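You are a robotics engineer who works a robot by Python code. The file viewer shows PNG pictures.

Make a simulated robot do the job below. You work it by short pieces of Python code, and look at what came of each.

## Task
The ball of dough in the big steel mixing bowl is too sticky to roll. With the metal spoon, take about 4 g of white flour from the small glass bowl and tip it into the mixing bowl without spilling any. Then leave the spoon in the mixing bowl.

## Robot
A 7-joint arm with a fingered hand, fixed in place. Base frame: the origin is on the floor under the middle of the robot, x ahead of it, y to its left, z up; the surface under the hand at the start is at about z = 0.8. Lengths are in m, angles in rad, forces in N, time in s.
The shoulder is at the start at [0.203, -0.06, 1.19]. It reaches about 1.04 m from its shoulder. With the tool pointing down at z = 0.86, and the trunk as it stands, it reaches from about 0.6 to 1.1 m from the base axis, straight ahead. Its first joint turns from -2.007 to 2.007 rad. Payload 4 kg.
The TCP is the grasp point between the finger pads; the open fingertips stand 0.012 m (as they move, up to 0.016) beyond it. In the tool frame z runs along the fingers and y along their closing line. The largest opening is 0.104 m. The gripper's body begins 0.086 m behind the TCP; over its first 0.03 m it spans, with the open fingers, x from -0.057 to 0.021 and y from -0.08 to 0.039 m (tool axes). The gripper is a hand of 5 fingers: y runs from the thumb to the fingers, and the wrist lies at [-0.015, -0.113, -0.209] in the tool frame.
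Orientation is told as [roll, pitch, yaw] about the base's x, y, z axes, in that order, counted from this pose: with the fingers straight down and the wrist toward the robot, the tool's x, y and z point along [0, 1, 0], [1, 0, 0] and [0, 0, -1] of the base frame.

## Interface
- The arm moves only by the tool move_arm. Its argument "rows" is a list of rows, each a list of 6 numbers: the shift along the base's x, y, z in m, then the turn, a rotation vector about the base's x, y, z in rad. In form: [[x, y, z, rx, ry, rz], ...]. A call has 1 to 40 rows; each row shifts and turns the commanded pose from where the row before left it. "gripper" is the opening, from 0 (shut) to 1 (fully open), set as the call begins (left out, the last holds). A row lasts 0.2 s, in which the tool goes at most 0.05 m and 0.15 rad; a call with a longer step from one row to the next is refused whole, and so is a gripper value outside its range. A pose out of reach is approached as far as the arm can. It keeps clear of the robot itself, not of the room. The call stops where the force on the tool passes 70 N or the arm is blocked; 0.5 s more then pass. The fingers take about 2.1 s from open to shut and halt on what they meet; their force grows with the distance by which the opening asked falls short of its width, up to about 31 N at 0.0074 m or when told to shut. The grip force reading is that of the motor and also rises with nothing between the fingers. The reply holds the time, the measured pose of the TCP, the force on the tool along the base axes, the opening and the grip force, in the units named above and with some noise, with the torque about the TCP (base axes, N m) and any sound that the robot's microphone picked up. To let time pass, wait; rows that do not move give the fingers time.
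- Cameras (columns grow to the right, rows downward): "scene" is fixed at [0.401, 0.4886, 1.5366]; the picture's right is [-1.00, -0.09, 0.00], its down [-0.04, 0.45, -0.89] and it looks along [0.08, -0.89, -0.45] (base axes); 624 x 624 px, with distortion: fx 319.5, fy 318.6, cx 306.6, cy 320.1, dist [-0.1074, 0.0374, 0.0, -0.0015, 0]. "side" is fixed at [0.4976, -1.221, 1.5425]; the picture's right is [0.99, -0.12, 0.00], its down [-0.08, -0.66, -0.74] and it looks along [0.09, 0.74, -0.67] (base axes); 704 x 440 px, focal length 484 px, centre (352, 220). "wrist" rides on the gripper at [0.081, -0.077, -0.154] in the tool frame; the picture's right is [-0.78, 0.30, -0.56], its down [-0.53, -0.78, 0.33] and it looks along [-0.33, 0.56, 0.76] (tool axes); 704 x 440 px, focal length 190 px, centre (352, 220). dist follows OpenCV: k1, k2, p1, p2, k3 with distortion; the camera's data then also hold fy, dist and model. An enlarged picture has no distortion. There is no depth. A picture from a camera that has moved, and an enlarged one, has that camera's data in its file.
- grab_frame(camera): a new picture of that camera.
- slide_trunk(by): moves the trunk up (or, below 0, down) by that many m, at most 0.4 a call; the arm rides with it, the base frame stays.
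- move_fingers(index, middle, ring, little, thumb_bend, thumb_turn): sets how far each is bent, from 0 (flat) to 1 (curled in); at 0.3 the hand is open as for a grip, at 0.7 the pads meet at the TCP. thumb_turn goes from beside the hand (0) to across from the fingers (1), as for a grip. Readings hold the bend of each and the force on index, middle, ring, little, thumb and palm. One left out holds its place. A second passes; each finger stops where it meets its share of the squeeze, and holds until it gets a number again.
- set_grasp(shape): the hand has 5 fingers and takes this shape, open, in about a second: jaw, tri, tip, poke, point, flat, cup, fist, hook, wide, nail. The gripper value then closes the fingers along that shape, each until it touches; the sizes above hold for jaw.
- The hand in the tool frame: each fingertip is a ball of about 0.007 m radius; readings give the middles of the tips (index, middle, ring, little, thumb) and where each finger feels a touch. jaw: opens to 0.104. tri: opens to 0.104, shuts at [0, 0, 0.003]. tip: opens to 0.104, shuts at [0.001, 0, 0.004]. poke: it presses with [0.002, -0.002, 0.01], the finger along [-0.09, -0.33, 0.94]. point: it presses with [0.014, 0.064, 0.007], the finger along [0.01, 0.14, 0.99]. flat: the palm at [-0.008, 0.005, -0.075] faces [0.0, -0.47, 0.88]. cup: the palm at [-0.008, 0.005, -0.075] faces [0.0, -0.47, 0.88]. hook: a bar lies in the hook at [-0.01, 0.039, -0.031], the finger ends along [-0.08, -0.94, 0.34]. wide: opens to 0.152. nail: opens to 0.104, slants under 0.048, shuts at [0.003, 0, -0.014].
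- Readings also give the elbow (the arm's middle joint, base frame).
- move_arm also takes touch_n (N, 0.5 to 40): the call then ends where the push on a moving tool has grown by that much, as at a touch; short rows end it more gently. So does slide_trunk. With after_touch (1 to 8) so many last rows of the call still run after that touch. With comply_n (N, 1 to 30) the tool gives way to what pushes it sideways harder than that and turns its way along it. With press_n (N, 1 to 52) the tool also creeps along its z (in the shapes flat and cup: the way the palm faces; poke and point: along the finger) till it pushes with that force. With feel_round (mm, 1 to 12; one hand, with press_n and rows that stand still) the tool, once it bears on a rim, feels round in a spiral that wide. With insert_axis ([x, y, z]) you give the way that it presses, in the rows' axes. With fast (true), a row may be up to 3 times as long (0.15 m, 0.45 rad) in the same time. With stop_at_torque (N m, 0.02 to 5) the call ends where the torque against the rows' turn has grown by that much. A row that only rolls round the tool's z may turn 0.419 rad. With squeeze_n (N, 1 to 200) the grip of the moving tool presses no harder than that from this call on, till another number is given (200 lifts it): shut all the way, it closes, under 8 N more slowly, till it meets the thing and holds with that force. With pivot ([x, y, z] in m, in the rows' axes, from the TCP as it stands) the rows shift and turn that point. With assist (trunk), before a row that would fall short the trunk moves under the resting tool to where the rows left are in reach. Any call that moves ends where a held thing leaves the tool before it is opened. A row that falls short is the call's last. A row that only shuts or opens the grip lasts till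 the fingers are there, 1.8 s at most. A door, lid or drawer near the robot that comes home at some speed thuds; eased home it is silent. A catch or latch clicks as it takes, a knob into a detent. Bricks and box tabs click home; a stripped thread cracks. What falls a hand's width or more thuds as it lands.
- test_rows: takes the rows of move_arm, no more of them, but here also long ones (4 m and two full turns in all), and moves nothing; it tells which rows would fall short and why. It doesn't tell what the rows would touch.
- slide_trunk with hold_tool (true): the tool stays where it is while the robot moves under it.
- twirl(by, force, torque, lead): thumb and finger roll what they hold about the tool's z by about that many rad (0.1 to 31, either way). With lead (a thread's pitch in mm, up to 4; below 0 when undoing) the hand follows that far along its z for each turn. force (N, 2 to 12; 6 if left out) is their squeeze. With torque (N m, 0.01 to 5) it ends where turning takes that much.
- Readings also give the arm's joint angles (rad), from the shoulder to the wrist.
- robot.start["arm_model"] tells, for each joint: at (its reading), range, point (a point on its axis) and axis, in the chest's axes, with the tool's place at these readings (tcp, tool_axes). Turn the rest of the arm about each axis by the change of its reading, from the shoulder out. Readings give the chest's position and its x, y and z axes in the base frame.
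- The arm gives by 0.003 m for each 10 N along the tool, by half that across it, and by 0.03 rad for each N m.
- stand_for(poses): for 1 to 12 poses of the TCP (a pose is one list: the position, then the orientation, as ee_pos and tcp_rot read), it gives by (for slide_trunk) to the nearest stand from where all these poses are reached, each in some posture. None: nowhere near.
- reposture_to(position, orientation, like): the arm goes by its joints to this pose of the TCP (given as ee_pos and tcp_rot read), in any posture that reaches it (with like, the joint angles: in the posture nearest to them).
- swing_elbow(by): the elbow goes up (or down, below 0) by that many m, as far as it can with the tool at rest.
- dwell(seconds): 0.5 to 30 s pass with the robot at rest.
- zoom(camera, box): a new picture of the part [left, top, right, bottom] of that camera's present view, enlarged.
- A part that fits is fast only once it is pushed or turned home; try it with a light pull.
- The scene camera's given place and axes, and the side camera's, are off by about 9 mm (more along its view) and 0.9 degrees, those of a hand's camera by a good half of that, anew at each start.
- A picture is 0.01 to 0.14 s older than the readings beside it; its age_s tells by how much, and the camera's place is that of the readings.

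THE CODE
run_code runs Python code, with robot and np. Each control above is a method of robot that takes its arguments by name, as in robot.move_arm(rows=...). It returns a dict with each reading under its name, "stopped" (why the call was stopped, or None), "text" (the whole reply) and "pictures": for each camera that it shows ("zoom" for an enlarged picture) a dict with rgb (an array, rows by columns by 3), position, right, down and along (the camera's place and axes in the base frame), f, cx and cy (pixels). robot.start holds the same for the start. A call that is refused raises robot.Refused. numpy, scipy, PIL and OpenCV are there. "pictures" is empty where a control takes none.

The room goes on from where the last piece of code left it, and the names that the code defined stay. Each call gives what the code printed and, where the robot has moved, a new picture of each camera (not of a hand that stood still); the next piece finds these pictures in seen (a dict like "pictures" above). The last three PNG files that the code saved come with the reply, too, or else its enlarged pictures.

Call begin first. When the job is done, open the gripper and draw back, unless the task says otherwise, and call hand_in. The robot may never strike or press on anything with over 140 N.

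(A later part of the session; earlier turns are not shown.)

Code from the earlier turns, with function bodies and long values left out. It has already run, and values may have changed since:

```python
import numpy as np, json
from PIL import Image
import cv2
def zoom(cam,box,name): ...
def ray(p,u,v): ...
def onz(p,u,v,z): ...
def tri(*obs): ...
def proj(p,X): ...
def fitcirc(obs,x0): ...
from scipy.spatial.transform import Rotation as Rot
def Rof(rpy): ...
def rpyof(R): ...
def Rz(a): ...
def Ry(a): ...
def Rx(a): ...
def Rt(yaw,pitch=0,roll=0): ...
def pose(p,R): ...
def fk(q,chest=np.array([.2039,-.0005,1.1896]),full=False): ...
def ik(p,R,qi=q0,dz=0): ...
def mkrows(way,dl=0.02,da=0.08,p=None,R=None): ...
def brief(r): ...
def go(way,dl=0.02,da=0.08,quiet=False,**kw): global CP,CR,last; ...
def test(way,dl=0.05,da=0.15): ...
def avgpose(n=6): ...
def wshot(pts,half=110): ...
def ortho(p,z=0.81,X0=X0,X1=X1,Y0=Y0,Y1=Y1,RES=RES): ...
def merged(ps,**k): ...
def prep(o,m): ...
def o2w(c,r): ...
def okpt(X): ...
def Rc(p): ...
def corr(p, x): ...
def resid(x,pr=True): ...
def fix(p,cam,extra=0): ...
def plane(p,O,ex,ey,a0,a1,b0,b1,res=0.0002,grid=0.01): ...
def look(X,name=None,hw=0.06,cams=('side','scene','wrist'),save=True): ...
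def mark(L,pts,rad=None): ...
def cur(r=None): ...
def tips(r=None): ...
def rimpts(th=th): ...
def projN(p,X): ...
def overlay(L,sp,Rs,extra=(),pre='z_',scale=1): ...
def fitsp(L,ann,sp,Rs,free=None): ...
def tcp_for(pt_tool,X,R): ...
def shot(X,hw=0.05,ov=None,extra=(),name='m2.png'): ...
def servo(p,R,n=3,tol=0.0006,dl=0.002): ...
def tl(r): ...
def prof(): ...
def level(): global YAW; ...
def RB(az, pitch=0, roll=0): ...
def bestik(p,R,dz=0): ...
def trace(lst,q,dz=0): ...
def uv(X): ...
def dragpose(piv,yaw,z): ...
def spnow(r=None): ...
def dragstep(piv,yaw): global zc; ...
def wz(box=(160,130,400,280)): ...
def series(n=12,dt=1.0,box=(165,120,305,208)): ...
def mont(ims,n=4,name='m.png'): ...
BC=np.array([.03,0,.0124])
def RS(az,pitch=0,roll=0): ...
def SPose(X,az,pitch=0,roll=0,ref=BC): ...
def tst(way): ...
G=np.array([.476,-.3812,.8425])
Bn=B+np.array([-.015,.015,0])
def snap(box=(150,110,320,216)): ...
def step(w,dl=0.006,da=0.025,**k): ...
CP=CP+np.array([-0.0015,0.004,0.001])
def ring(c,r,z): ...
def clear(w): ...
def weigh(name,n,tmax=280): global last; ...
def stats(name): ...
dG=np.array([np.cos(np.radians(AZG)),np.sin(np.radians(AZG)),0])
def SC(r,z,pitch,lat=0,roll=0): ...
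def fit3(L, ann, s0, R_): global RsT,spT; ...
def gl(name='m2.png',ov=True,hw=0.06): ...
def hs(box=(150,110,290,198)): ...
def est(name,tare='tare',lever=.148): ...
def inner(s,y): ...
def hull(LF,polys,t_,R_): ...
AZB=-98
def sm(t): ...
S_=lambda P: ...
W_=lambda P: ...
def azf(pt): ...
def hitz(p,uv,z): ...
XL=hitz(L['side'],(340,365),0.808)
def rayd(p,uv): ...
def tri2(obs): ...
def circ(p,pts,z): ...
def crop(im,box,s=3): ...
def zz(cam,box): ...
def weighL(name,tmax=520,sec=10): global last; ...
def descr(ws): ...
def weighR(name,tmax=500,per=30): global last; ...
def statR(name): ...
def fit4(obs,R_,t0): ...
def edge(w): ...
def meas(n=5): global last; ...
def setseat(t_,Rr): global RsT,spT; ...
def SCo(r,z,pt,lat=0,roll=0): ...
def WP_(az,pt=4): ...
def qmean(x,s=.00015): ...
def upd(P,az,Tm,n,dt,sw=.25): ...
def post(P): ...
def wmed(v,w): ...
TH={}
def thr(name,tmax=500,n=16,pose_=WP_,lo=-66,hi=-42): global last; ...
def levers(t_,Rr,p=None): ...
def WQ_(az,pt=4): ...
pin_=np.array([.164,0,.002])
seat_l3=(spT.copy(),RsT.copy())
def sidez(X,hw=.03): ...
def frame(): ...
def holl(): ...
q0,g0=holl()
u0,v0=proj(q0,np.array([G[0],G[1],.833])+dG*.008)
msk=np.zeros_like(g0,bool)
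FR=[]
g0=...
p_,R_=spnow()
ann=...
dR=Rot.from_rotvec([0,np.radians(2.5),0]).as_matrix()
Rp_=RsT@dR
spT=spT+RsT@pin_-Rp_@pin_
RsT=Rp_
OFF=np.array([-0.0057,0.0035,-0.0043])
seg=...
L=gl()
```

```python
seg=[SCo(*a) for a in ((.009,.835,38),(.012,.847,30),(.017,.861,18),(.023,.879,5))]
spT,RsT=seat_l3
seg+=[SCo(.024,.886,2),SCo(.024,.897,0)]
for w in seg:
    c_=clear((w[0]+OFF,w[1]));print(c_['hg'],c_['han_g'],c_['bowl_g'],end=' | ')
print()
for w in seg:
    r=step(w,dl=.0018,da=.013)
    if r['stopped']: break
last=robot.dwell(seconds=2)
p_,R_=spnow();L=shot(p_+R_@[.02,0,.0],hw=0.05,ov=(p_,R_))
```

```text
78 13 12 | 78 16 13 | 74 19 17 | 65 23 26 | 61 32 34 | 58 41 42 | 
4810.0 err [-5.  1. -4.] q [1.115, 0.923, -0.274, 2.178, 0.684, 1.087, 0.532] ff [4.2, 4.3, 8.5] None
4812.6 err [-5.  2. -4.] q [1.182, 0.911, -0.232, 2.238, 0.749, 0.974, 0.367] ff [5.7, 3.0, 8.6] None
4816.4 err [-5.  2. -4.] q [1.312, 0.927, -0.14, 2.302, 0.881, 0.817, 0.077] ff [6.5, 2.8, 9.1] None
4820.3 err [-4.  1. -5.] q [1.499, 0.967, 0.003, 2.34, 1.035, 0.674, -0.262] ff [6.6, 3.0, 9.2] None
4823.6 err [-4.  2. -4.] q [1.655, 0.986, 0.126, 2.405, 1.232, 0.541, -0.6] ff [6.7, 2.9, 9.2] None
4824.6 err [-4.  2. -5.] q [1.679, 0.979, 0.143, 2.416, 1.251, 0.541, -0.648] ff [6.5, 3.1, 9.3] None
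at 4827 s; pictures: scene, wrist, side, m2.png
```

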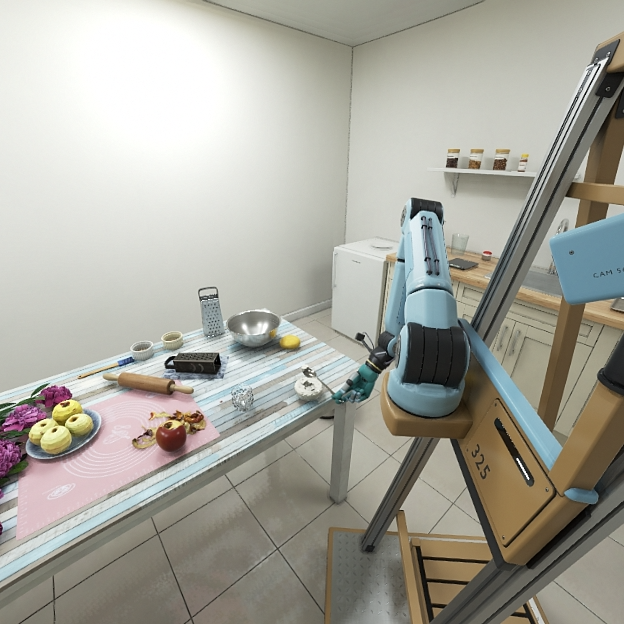

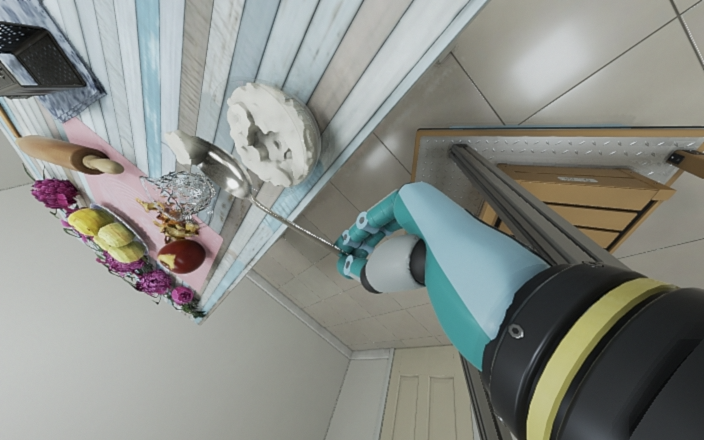

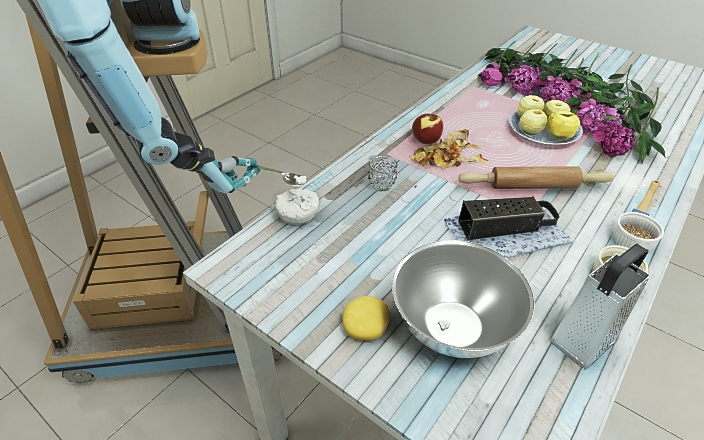

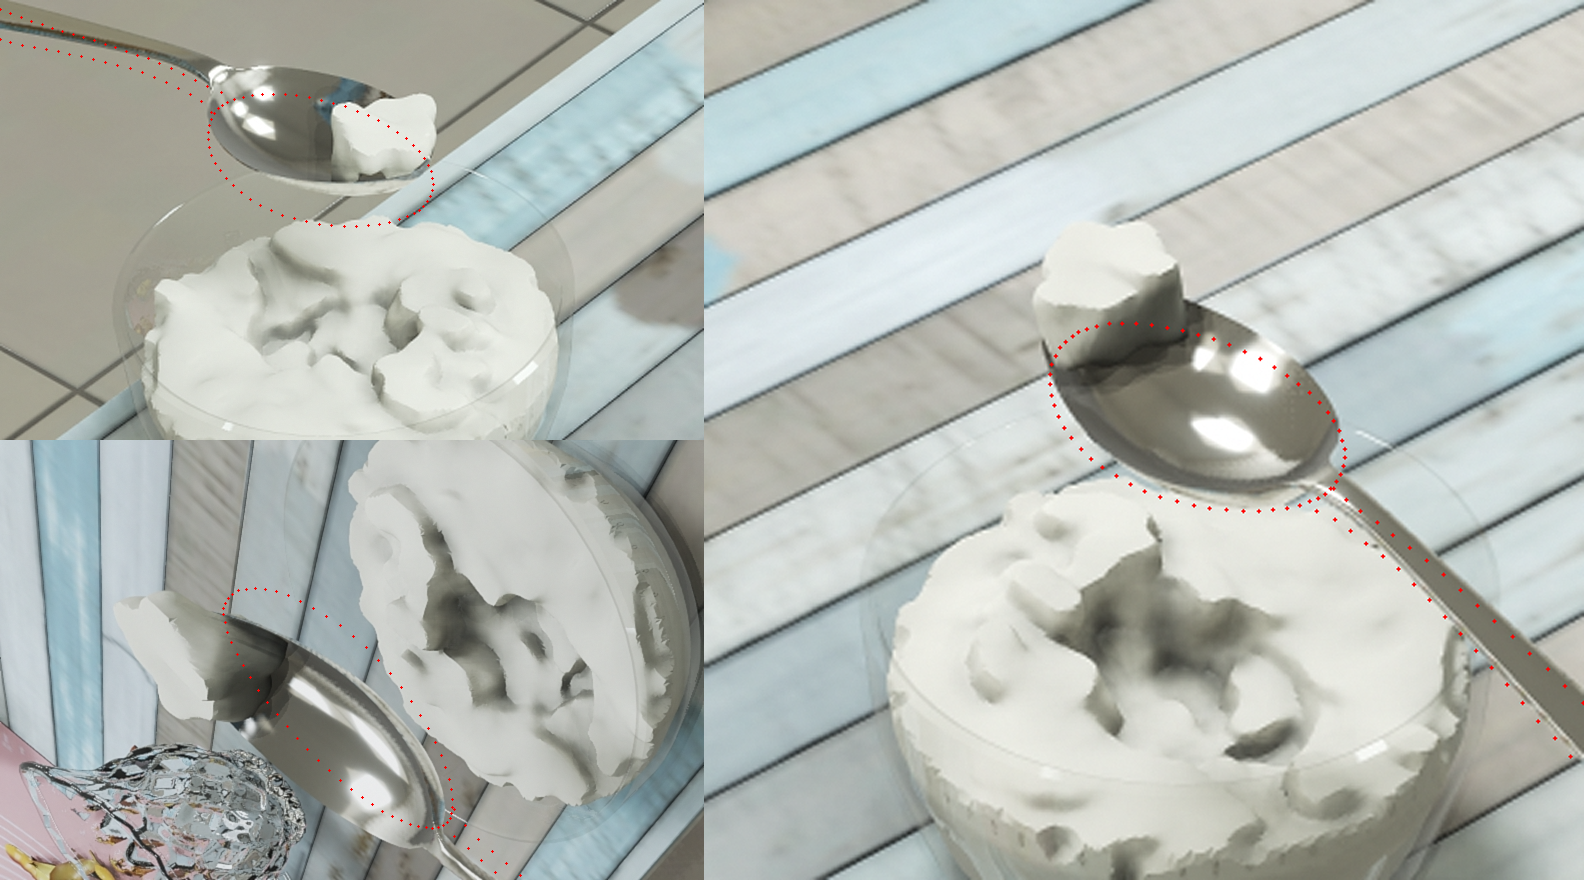

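```python
ann={'side':{'rim':np.array([(209,105),(222,138),(260,165),(320,180),(390,178),(430,162),(370,88),(320,72),(260,66)],float),'neck':np.array([222,75.])},
 'scene':{'rim':np.array(S_([(1043,350),(1075,410),(1130,458),(1200,484),(1280,480),(1340,430),(1315,375),(1260,330),(1195,302)])),'neck':np.array(S_([(1315,480)])[0])},
 'wrist':{'rim':np.array(W_([(215,612),(255,740),(305,790),(375,836),(290,635),(360,680),(418,745)]),float),'neck':np.array(W_([(442,842)])[0],float)}}
t_,Rr=fit3(L,ann,None,R_); print(spT,RsT[:,0])
LF5=look(t_+Rr@[.012,0,.018],hw=0.025,save=False); t5_,R5_=t_,Rr
o=overlay(LF5,t_,Rr,pre=None)
Image.fromarray(np.hstack([np.vstack([o['side'],o['wrist']]),cv2.resize(o['scene'],(880,880),interpolation=cv2.INTER_CUBIC)])).save('m3.png')
OFF=np.array([-0.0045,0.002,-0.0043])
def WR_(az): return WP_(az,0)
test([WR_(-49),WR_(-61)])
r=go([WR_(-49)],dl=.003,da=.015)
thr('l5',tmax=440,pose_=WR_,lo=-60.5,hi=-40)
p_,R_=spnow();L=shot(p_+R_@BC,hw=0.06,ov=(p_,R_))
Lp=look(cur()[0]+dG*.008,hw=0.03,save=False);o=overlay(Lp,*spnow(),pre=None)
Image.fromarray(np.hstack([np.vstack([o['side'],o['wrist']]),cv2.resize(o['scene'],(880,880),interpolation=cv2.INTER_CUBIC)])).save('m1.png')
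D=np.array(TH['l5']['D']);print(D[np.argsort(D[:,1])][:,[0,1,2,4,5,7]].round(4));print(D[:,4:8].mean(0),D[:,1].mean(),cur()[0]-CP)
```

```text
rms 0.84 dx [ 0.0006 -0.0004  0.0007] az,pitch,roll [-44.5  -2.9   0. ] tip tool [0.1633 0.0132 0.0048] tip r,lat,z [0.0251 0.0027 0.9025]
[0.1614 0.0256 0.0073] [-0.9884 -0.1503 -0.0211]
every row is in reach
fingertips at the last pose, as now bent (base frame): [[0.417, -0.274, 0.877], [0.408, -0.257, 0.875], [0.341, -0.273, 0.891], [0.33, -0.265, 0.892], [0.411, -0.264, 0.884]]
t 4828.4 pos [0.3864, -0.2825, 0.8783] rot [0.723, 1.305, -1.709] F [-0.2, -0.4, -0.8] T [0.01, 0.05, -0.03] w 0.0001 ff [6.8, 3.1, 0.0, 0.0, 9.6, 0.0] stopped None
   > touch: [[0.01, -0.0012, 0.0027], [-0.009, -0.0024, 0.0025], -, -, [-0.0004, -0.0048, 0.0026]]
   > joints allow a turn about the tool's z of: [3.491, -1.047]
  err [-0.0042  0.0027 -0.005 ] [0.014 0.011 0.002] q [1.665, 0.97, 0.157, 2.44, 1.321, 0.517, -0.593]
10 4895.5 [0.0449 0.0011 2.7312 1.8843] [6.9, 2.4, 8.9]
20 4963.4 [0.0469 0.0008 3.9926 1.2538] [6.7, 2.7, 9.0]
30 5032.7 [0.0467 0.0009 5.3613 1.4971] [6.8, 2.6, 9.0]
l5 39 [0.0465 0.0009 7.9419 1.6804]
[[4998.8     -60.5     -60.4033    0.0338    0.0312   -0.375 ]
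 [5012.5     -60.5     -60.4118    0.0394    0.0244   -0.6375]
 [5039.4     -60.5     -60.2871    0.04      0.0238   -0.5375]
 [5026.      -60.5     -60.2888    0.0475    0.0381   -0.5812]
 [4956.5     -60.5     -60.5619    0.0406    0.0256   -0.4875]
 [4970.3     -60.5     -60.2325    0.0463    0.0188   -0.5562]
 [4942.8     -60.5     -60.2387    0.0419    0.0344   -0.3938]
 [5052.8     -60.5     -60.048     0.0325    0.0294   -0.2812]
 [5078.8     -60.5     -60.2853    0.0388    0.0288   -0.6125]
 [5092.3     -60.5     -60.2289    0.045     0.025    -0.5875]
 [5065.8     -60.5     -60.2727    0.0363    0.0281   -0.3812]
 [4984.5     -60.4597  -60.3311    0.0425    0.0238   -0.5438]
 [4929.      -60.3354  -60.0634    0.0319    0.0388   -0.6312]
 [4902.1     -58.607   -58.468     0.0475    0.0281   -0.325 ]
 [4915.3     -58.5937  -58.2753    0.0431    0.0312   -0.2938]
 [4876.2     -57.9956  -57.8233    0.0256    0.0219   -0.3812]
 [4889.2     -57.5657  -57.5163    0.0319    0.0294   -0.4938]
 [4835.5     -57.4974  -57.1886    0.045     0.0206   -0.475 ]
 [4862.3     -56.5044  -56.28      0.04      0.03     -0.3688]
 [5072.3     -56.1166  -55.9908    0.0363    0.035    -0.225 ]
 [5085.6     -55.4875  -55.3826    0.0256    0.0363   -0.5562]
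 [4849.4     -55.3439  -55.348     0.0488    0.0294   -0.3938]
 [5059.3     -54.9509  -54.7895    0.03      0.0325   -0.6   ]
 [4949.5     -54.5352  -54.5781    0.0394    0.0294   -0.35  ]
 [4908.7     -54.3258  -54.1492    0.0412    0.0369   -0.6688]
 [4895.5     -54.0006  -53.9851    0.0344    0.0294   -0.7438]
 [5019.2     -53.8961  -53.8635    0.0406    0.035    -0.6312]
 [5046.1     -53.8726  -53.8856    0.0263    0.0344   -0.5062]
 [5032.7     -53.7954  -53.9453    0.0331    0.025    -0.4875]
 [5005.6     -53.5954  -53.6051    0.0306    0.0312   -0.4438]
 [4963.4     -53.4639  -53.3088    0.0463    0.0325   -0.7062]
 [4882.8     -53.3979  -53.2597    0.035     0.0275   -0.3625]
 [4922.      -53.3875  -53.2835    0.0375    0.0312   -0.2688]
 [4935.9     -52.5961  -52.6158    0.025     0.0363   -0.4562]
 [4991.9     -52.3849  -52.4903    0.0312    0.0363   -0.3188]
 [4869.1     -52.1576  -52.0965    0.0313    0.0306   -0.475 ]
 [4977.3     -52.0352  -52.0466    0.0319    0.0419   -0.475 ]
 [4855.7     -51.6918  -51.6273    0.035     0.0331   -0.6625]
 [4842.7     -48.8576  -48.8642    0.0269    0.03     -0.45  ]]
[ 0.0368  0.0304 -0.0009 -0.4801] -56.485935711280725 [-0.0031  0.003  -0.0051]
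at 5092 s; pictures: scene, wrist, side, m3.png, m2.png, m1.png
```

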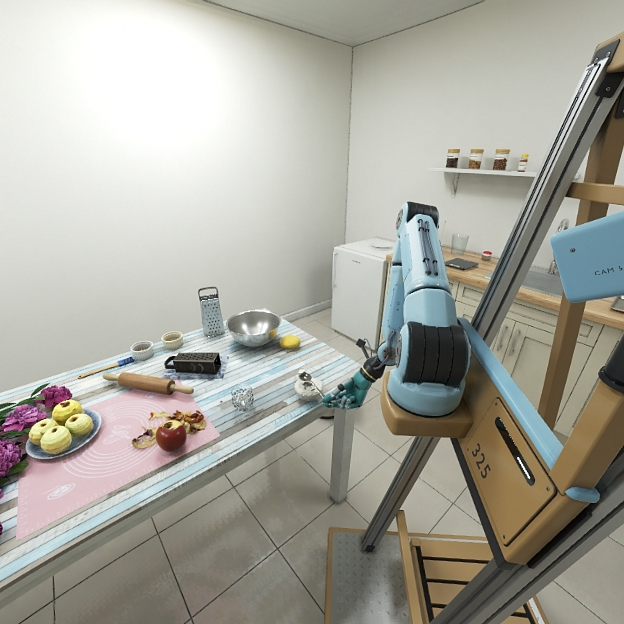

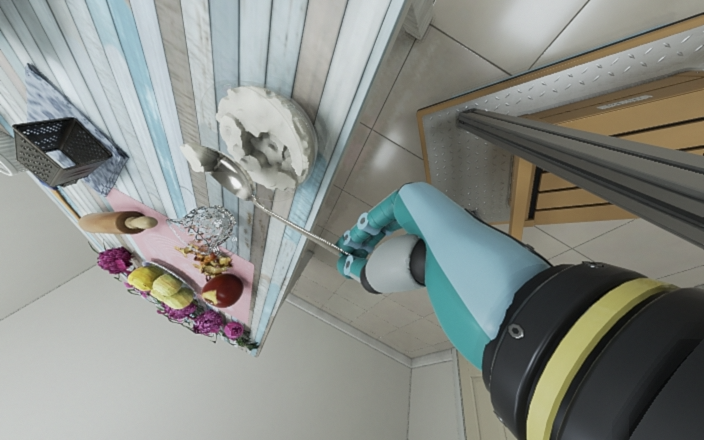

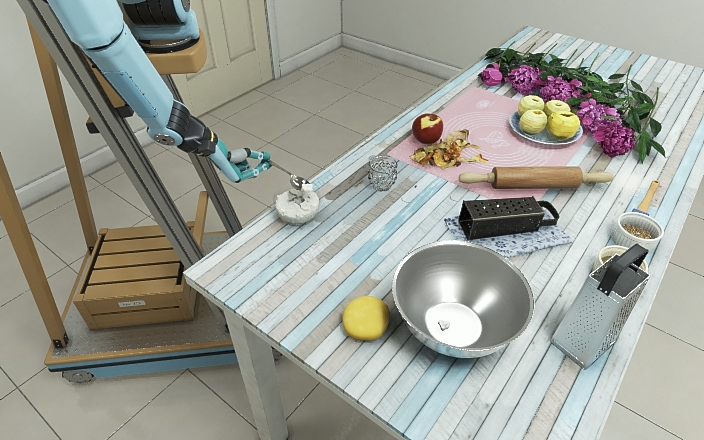

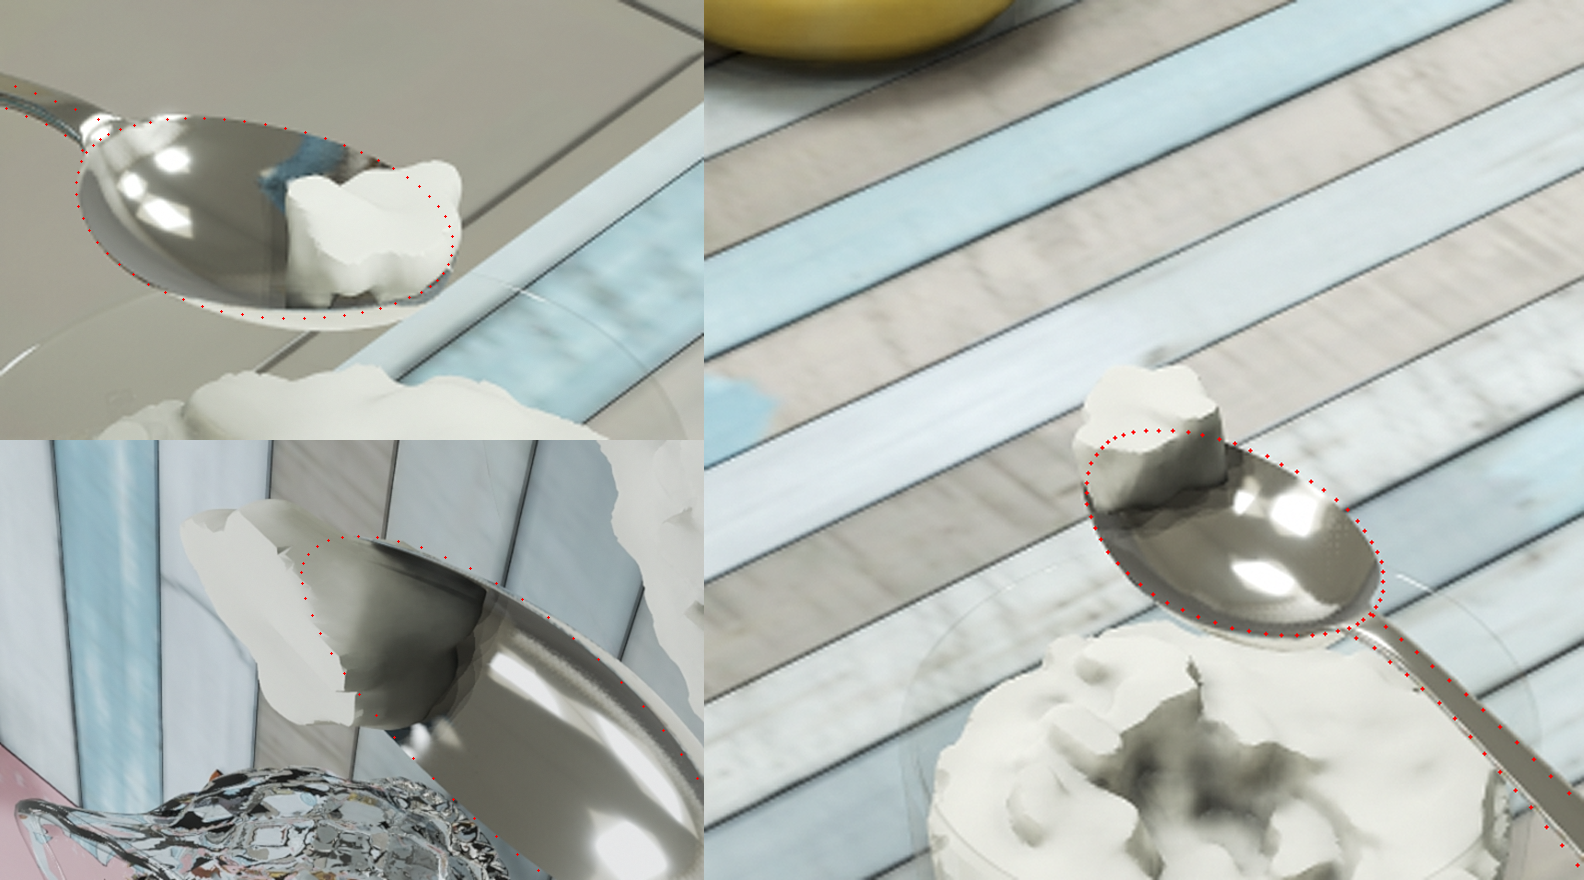

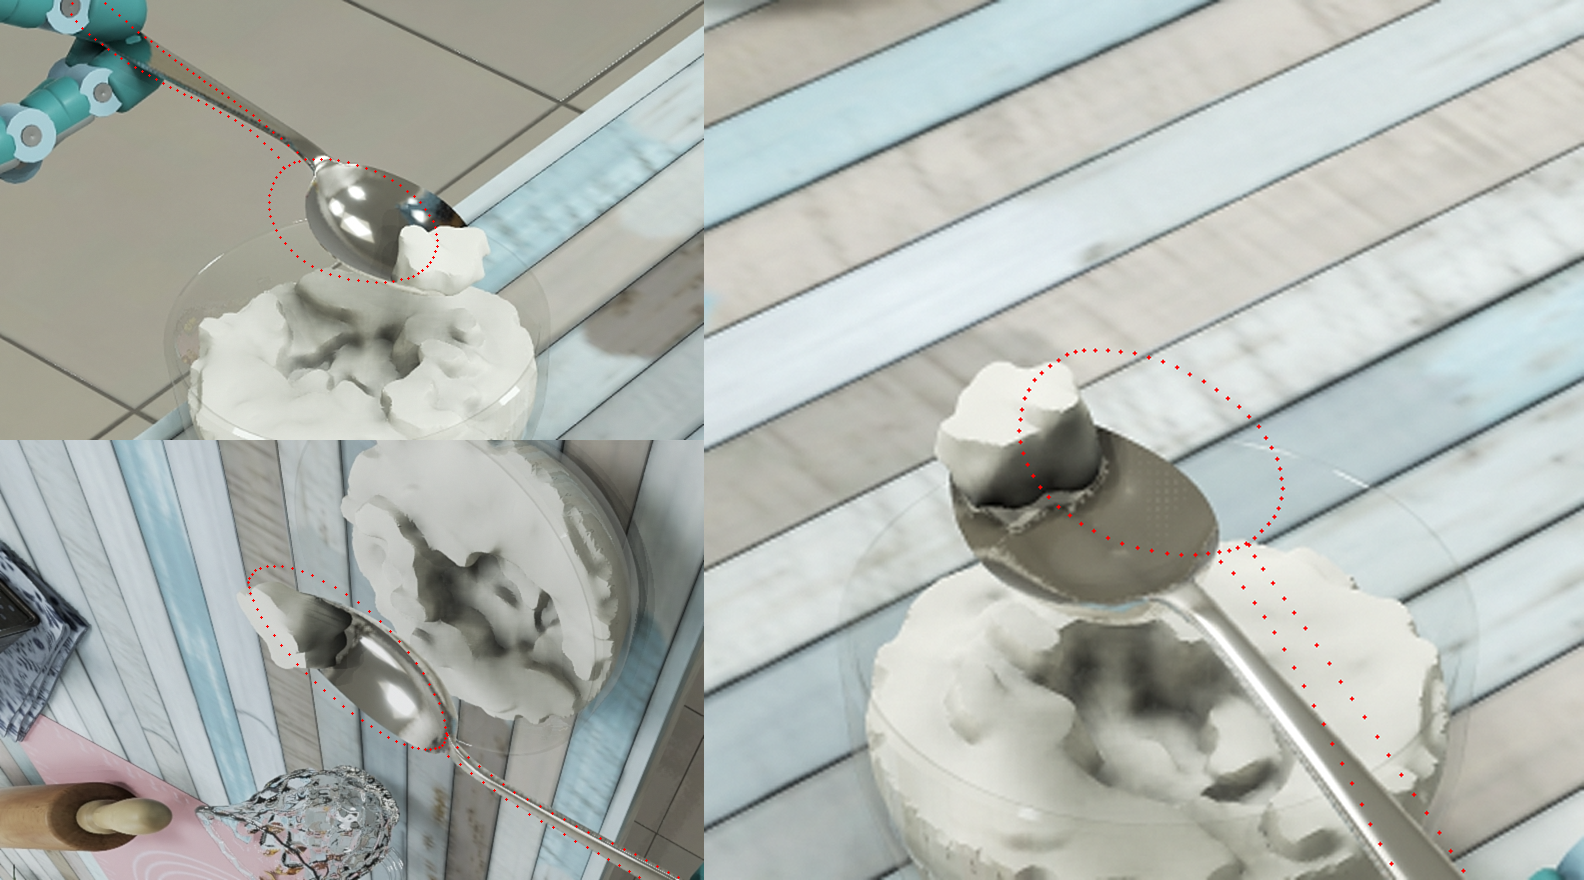

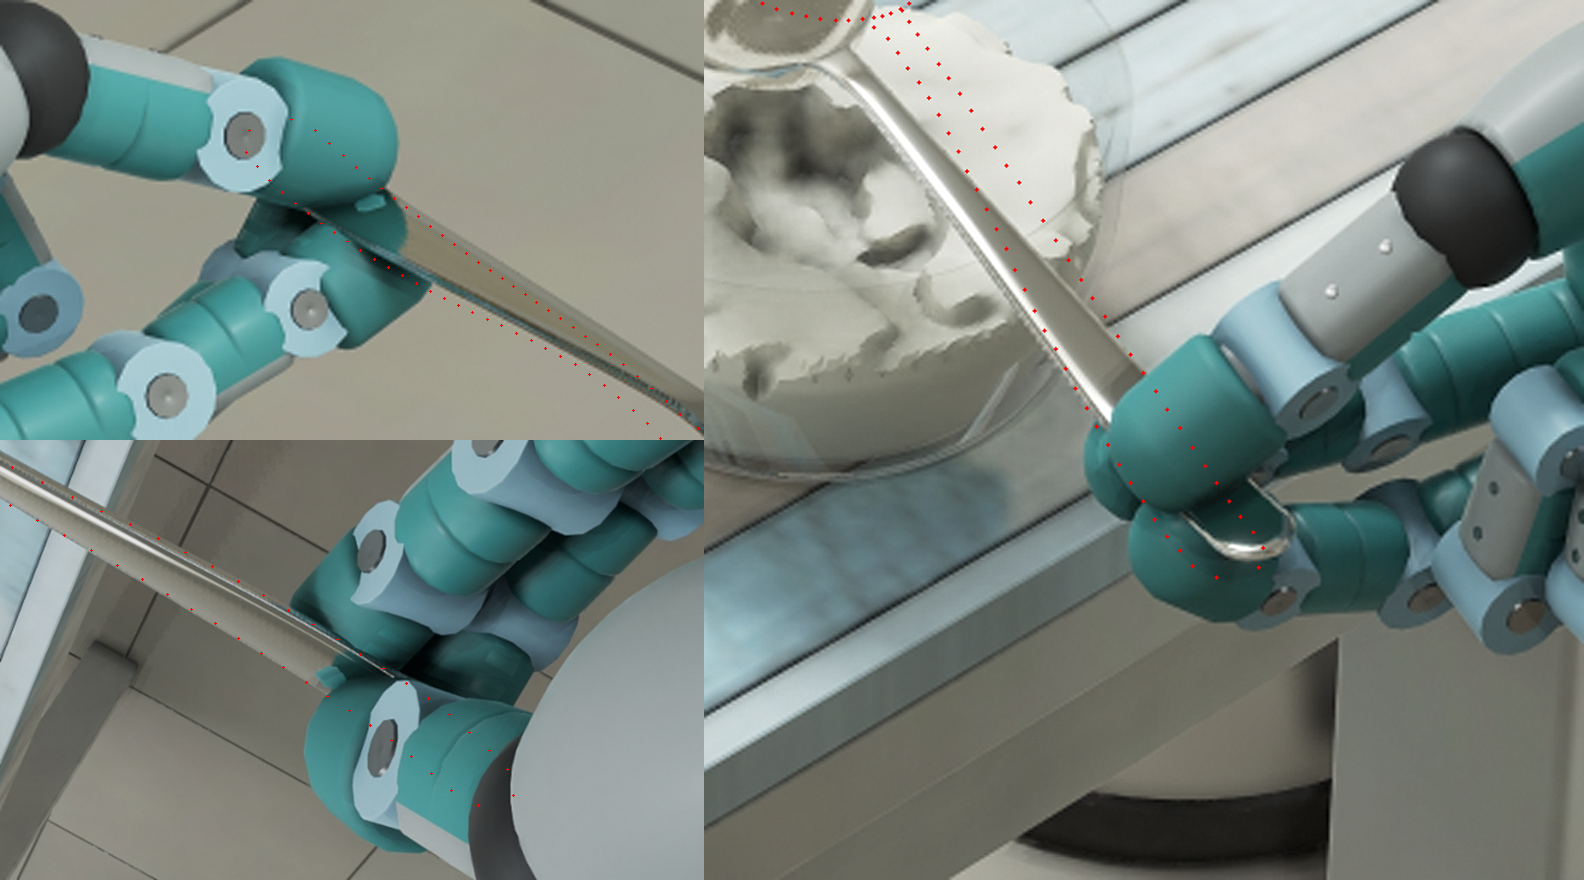

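```python
obs=[(L['side'],{'rim':[(306,205),(320,240),(355,270),(400,284),(445,294),(455,213),(420,187),(370,166)],'neck':(322,161)}),
 (L['scene'],{'rim':S_([(950,490),(970,545),(1015,585),(1080,603),(1140,598),(1219,540),(1200,490),(1160,455),(1110,430)]),'neck':S_([(1175,598)])[0]}),
 (L['wrist'],{'rim':W_([(295,592),(322,675),(360,712),(410,743),(345,603),(395,637),(435,685)]),'neck':W_([(450,745)])[0]}),
 (Lp['scene'],{'han':S_([(900,157),(1000,283),(1105,423),(1190,520),(1230,554),(950,152),(1040,255),(1140,370),(1255,483),(1293,520)]),'end':S_([(1278,552)])[0]}),
 (Lp['side'],{'han':[(310,212),(420,280),(520,334),(620,385),(690,421),(400,193),(500,257),(600,325),(680,377)]}),
 (Lp['wrist'],{'han':W_([(100,513),(200,568),(300,622),(380,668),(20,510),(150,588),(300,678)])})]
t_,Rr=fit4(obs,R_,p_); setseat(t_,Rr); print(levers(t_,Rr)); seat_l5=(spT.copy(),RsT.copy())
polys5={'side':[(288,305),(287,190),(300,176),(325,176),(340,184),(365,171),(410,168),(438,160),(458,170),(462,195),(460,235),(452,272),(425,305),(380,328),(300,330)],
'scene':S_([(1072,445),(1082,425),(1086,395),(1110,368),(1140,366),(1155,370),(1180,365),(1200,380),(1218,405),(1224,440),(1226,480),(1190,487),(1150,500),(1105,512),(1085,485)]),
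'wrist':W_([(182,530),(200,512),(260,500),(295,503),(330,530),(380,535),(440,555),(490,580),(480,615),(458,650),(450,700),(415,725),(350,727),(295,722),(262,690),(255,660),(215,610),(190,565)])}
V5=hull(LF5,polys5,t5_,R5_)
OFF=np.array([-0.0035,0.003,-0.005])
az0=-55
up2=[SPose(np.array([G[0],G[1],z])-OFF,az0,pt) for z,pt in ((.905,-2),(.93,-7),(.98,-8))]
ssm=lambda u:u*u*(3-2*u)
Xa=np.array([G[0],G[1],.98]);Xb=Bn+[0,0,.20]
carry2=[SPose(Xa+(Xb-Xa)*ssm(u)-OFF,az0+(AZB-az0)*ssm(u),-8) for u in np.linspace(0,1,41)[1:]]
cl=[clear((w[0]+OFF,w[1])) for w in up2+carry2[::3]+carry2[-1:]]
for k in ('hs','hg','ho','hz'): print(k,[float(c[k]) for c in cl])
test(up2+carry2[3::4])
```

```text
rms 0.77
[0.1582 0.0333 0.0233] [[-0.969, 0.099, 0.227], [-0.208, 0.174, -0.963], [-0.135, -0.98, -0.147]]
az,pitch,roll [-54.5   5.8   2.5]
index [154.2  -0.9   1.1]
middle [171.   -2.4  -1.2]
thumb [163.4  -1.5   1.1]
[np.float64(0.0936), np.float64(0.1519)]
hull ml 5.941125 centroid [0.0096 0.0013 0.0175] min [-0.0005 -0.014   0.0065] max [0.022 0.015 0.03 ]
hs [419.0, 413.0, 412.0, 411.0, 400.0, 378.0, 346.0, 307.0, 263.0, 215.0, 168.0, 122.0, 83.0, 55.0, 42.0, 35.0, 32.0, 32.0]
hg [49.0, 48.0, 78.0, 78.0, 72.0, 63.0, 51.0, 37.0, 39.0, 38.0, 43.0, 53.0, 71.0, 101.0, 129.0, 148.0, 155.0, 155.0]
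ho [223.0, 220.0, 225.0, 224.0, 217.0, 202.0, 183.0, 160.0, 136.0, 123.0, 125.0, 122.0, 135.0, 145.0, 139.0, 136.0, 135.0, 135.0]
hz [0.827, 0.837, 0.884, 0.884, 0.885, 0.886, 0.887, 0.889, 0.891, 0.893, 0.896, 0.898, 0.9, 0.902, 0.903, 0.904, 0.904, 0.904]
would fall short: row 2, 3, 4, 5 (row 2: joint 4 at its end (1 is at the shoulder); short by 0.006 m and 0.035 rad; another posture of the arm reaches the last pose; with assist the robot looks for a place from which the rows are in reach)
fingertips at the last pose, as now bent (base frame): [[0.751, -0.589, 0.963], [0.755, -0.573, 0.958], [0.694, -0.537, 0.966], [0.692, -0.524, 0.964], [0.753, -0.578, 0.969]]
at 5092 s; pictures: scene, wrist, side
```

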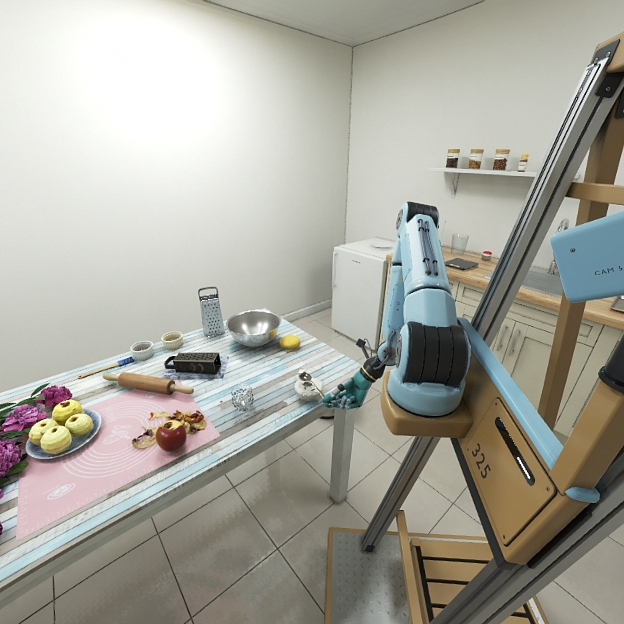

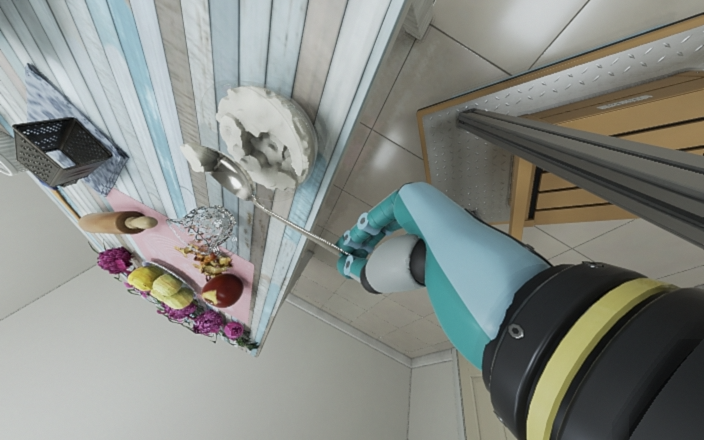

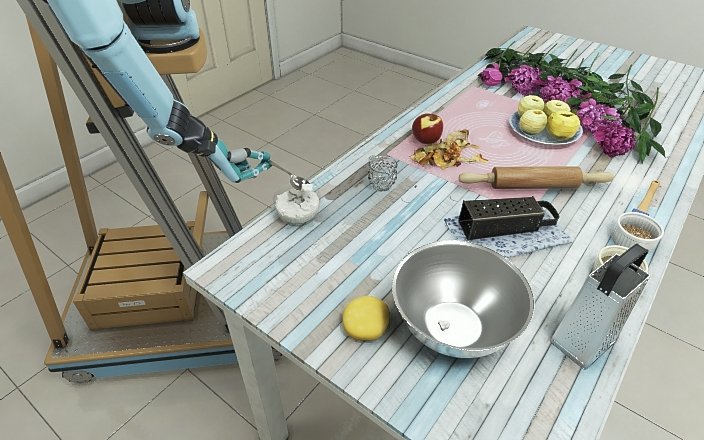

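```python
az0=-41;azb=-92
up2=[SPose(np.array([G[0],G[1],z])-OFF,az,pt) for z,az,pt in ((.90,-47,0),(.915,az0,-5),(.935,az0,-8),(.98,az0,-8))]
carry2=[SPose(Xa+(Xb-Xa)*ssm(u)-OFF,az0+(azb-az0)*ssm(u),-8) for u in np.linspace(0,1,41)[1:]]
def azf(pt): return azb+(-104-azb)*np.clip((pt-70)/23,0,1)
Bt=Bn+[.008,.002,0]
tip3=[SPose(Bt+[dx,0,z]-OFF,azf(pt),pt) for dx,z,pt in ((0,.178,-1),(0,.158,7),(0,.131,18),(0,.106,30),(0,.086,43),(0,.071,56),(0,.062,68),(.002,.060,78),(.004,.060,86),(.006,.061,94))]
cl=[clear((w[0]+OFF,w[1])) for w in up2+carry2[::4]+carry2[-1:]+tip3]
for k in ('hs','hg','ho','hz','bowl_s'): print(k,[float(c[k]) for c in cl])
test(up2+carry2[3::4]+tip3)
```

```text
hs [405.0, 401.0, 405.0, 404.0, 404.0, 388.0, 356.0, 310.0, 251.0, 188.0, 127.0, 76.0, 46.0, 36.0, 33.0, 27.0, 24.0, 23.0, 21.0, 24.0, 28.0, 38.0, 54.0, 51.0, 46.0]
hg [51.0, 47.0, 49.0, 78.0, 78.0, 71.0, 58.0, 38.0, 40.0, 38.0, 55.0, 81.0, 116.0, 142.0, 149.0, 148.0, 148.0, 152.0, 165.0, 187.0, 216.0, 241.0, 256.0, 266.0, 276.0]
ho [236.0, 241.0, 239.0, 244.0, 243.0, 231.0, 209.0, 184.0, 155.0, 140.0, 142.0, 143.0, 131.0, 127.0, 126.0, 126.0, 126.0, 125.0, 123.0, 122.0, 120.0, 112.0, 104.0, 94.0, 82.0]
hz [0.829, 0.828, 0.839, 0.884, 0.884, 0.885, 0.887, 0.889, 0.892, 0.895, 0.898, 0.9, 0.902, 0.904, 0.904, 0.904, 0.909, 0.916, 0.915, 0.92, 0.929, 0.939, 0.946, 0.934, 0.922]
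bowl_s [285.0, 286.0, 288.0, 298.0, 297.0, 281.0, 248.0, 203.0, 155.0, 112.0, 85.0, 84.0, 100.0, 115.0, 118.0, 103.0, 91.0, 78.0, 71.0, 63.0, 44.0, 32.0, 28.0, 26.0, 27.0]
would fall short: row 24 (row 24: the arm is stretched; short by 0.008 m and 0.052 rad; the last pose is in reach with the trunk moved by -0.05 m; with assist the robot looks for a place from which the rows are in reach)
fingertips at the last pose, as now bent (base frame): [[0.751, -0.694, 0.986], [0.753, -0.693, 1.003], [0.687, -0.691, 1.029], [0.682, -0.69, 1.041], [0.749, -0.702, 0.996]]
at 5092 s; pictures: scene, wrist, side
```

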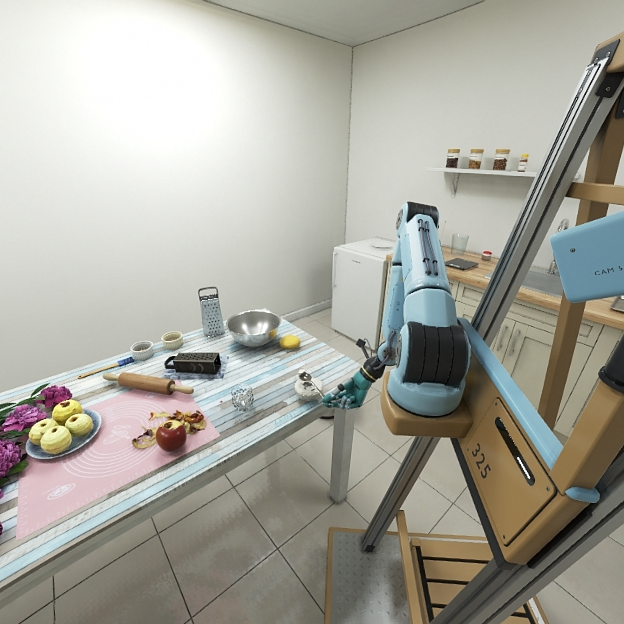

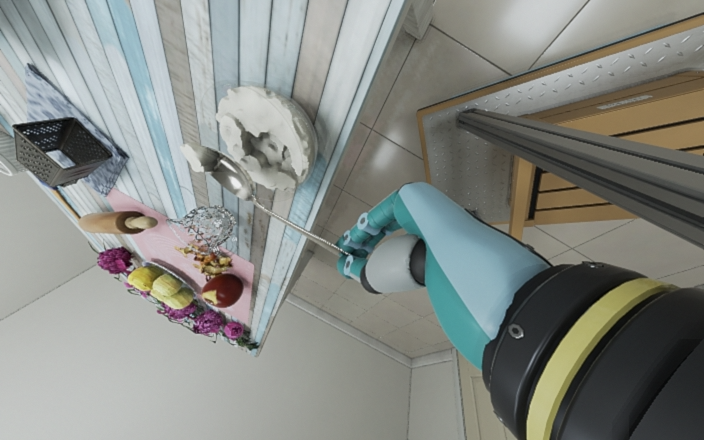

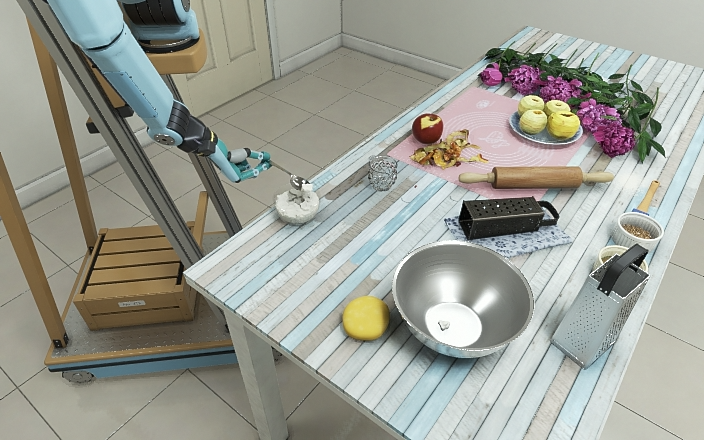

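```python
SN=[snap()]
r=go(up2,dl=.004,da=.015)
last=robot.dwell(seconds=1);SN.append(snap())
p_,R_=spnow();L=shot(p_+R_@[.02,0,.01],hw=0.05,ov=(p_,R_))
Image.fromarray(np.hstack(SN)).save('m3.png')
```

```text
t 5100.1 pos [0.3781, -0.2987, 0.943] rot [1.252, 1.162, -1.164] F [-0.3, -0.6, -0.2] T [0.02, 0.03, -0.01] w 0.0001 ff [7.0, 2.7, 0.0, 0.1, 9.0, 0.0] stopped None
   > touch: [[0.0089, -0.0013, 0.0025], [-0.0078, -0.0028, 0.0027], -, -, [0.0006, -0.0041, 0.0019]]
   > joints allow a turn about the tool's z of: [3.491, -1.396]
  err [-0.0032  0.002  -0.0055] [0.013 0.016 0.004] q [1.682, 0.841, 0.08, 2.466, 1.248, 0.744, -0.702]
at 5101 s; pictures: scene, wrist, side, m2.png, m3.png
```

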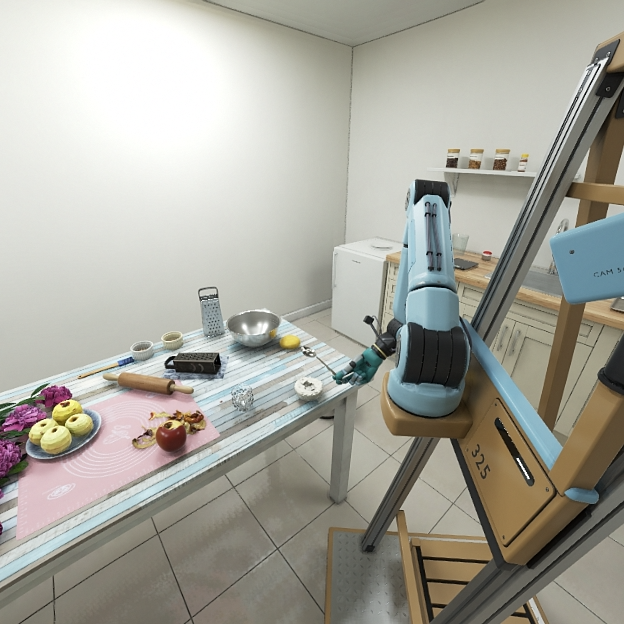

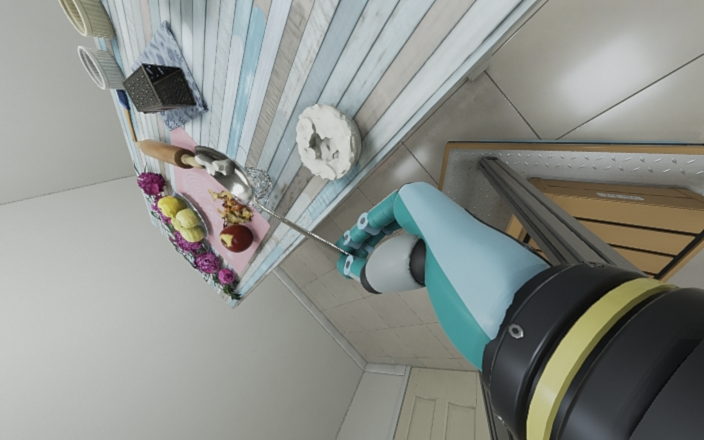

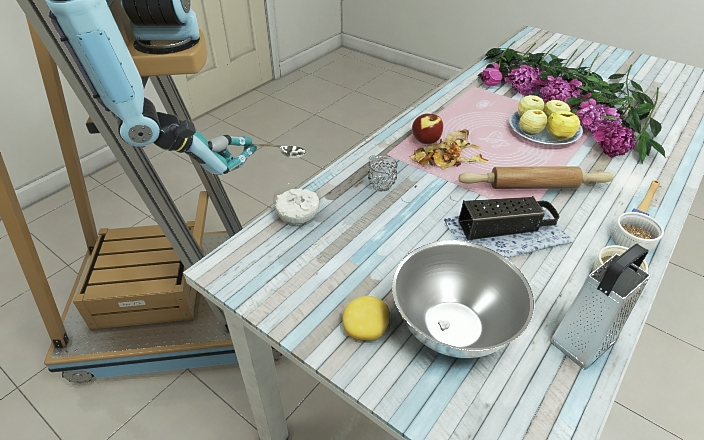

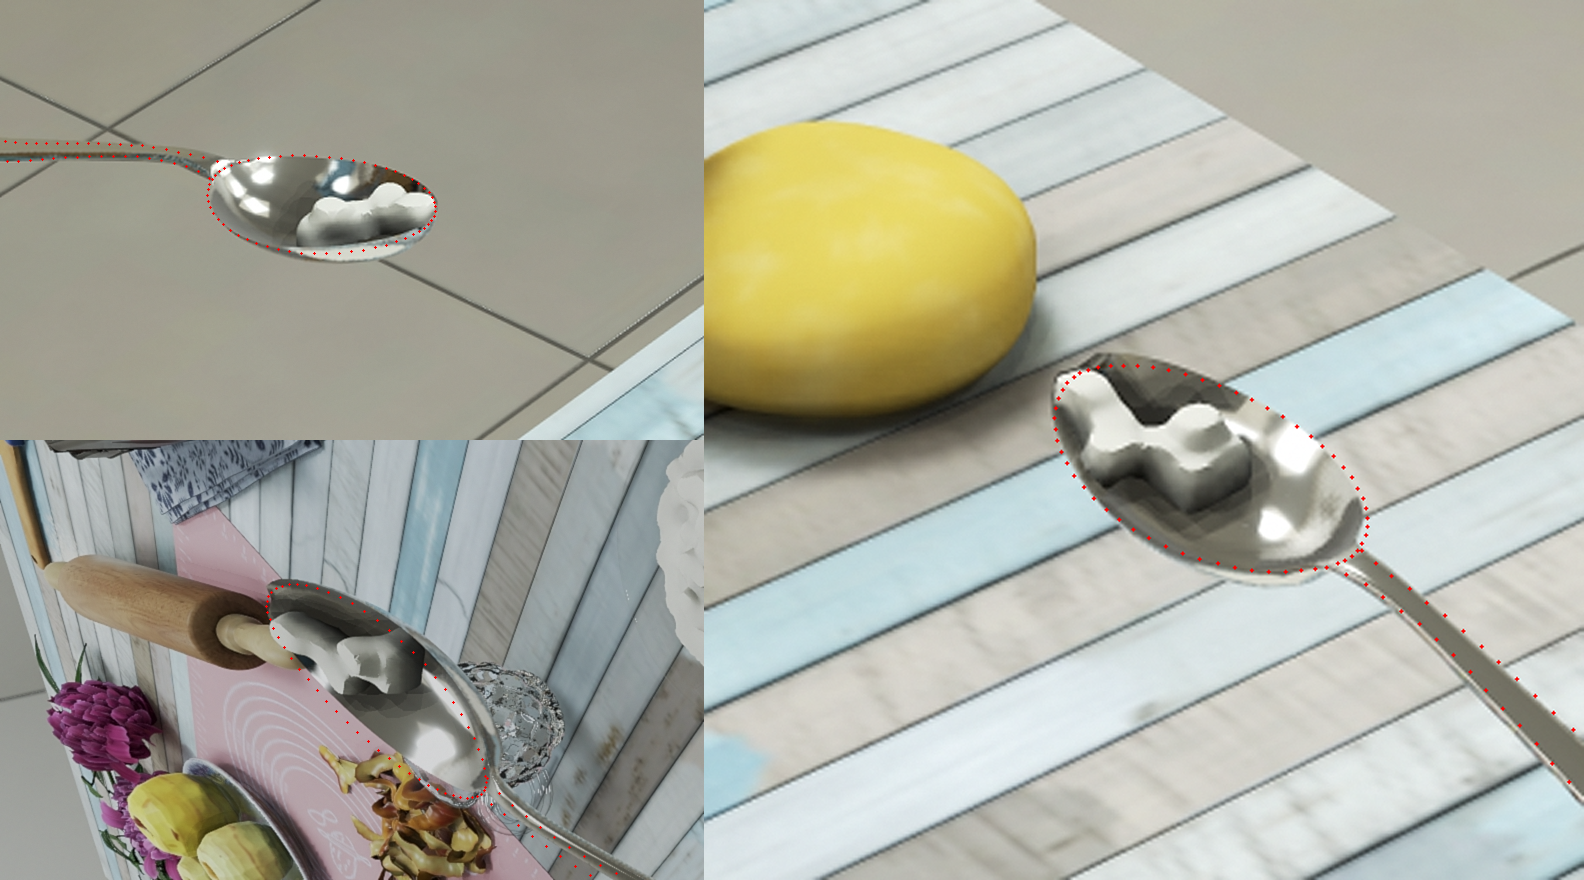

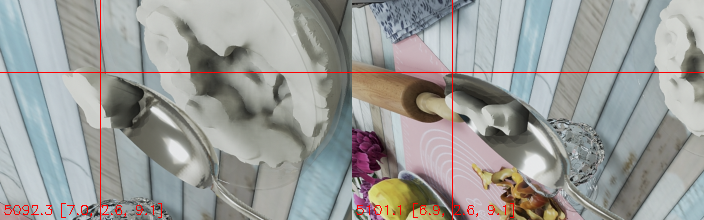

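```python
A6=look(p_+R_@[.02,0,.01],hw=0.022,save=False)
A7=look(XL,hw=0.022,cams=('side',),save=False)
for k,v in A6.items(): print(k,((p_-v['position'])@v['along'])/v['f']*1e3)
print(((XL-A7['side']['position'])@A7['side']['along'])/A7['side']['f']*1e3)
sc6=cv2.resize(A6['scene']['rgb'],None,fx=2,fy=2,interpolation=cv2.INTER_CUBIC)[624-220:624+220,624-352:624+352]
Image.fromarray(np.vstack([np.hstack([A6['side']['rgb'],A6['wrist']['rgb']]),np.hstack([sc6,A7['side']['rgb']])])).save('m1.png')
L=shot(np.array([G[0],G[1],.83]),hw=0.075)
```

```text
side 0.12807832354555423
scene 0.2299227218246336
wrist 0.10408292748290064
0.11397860621365365
at 5101 s; pictures: m1.png, m2.png
```

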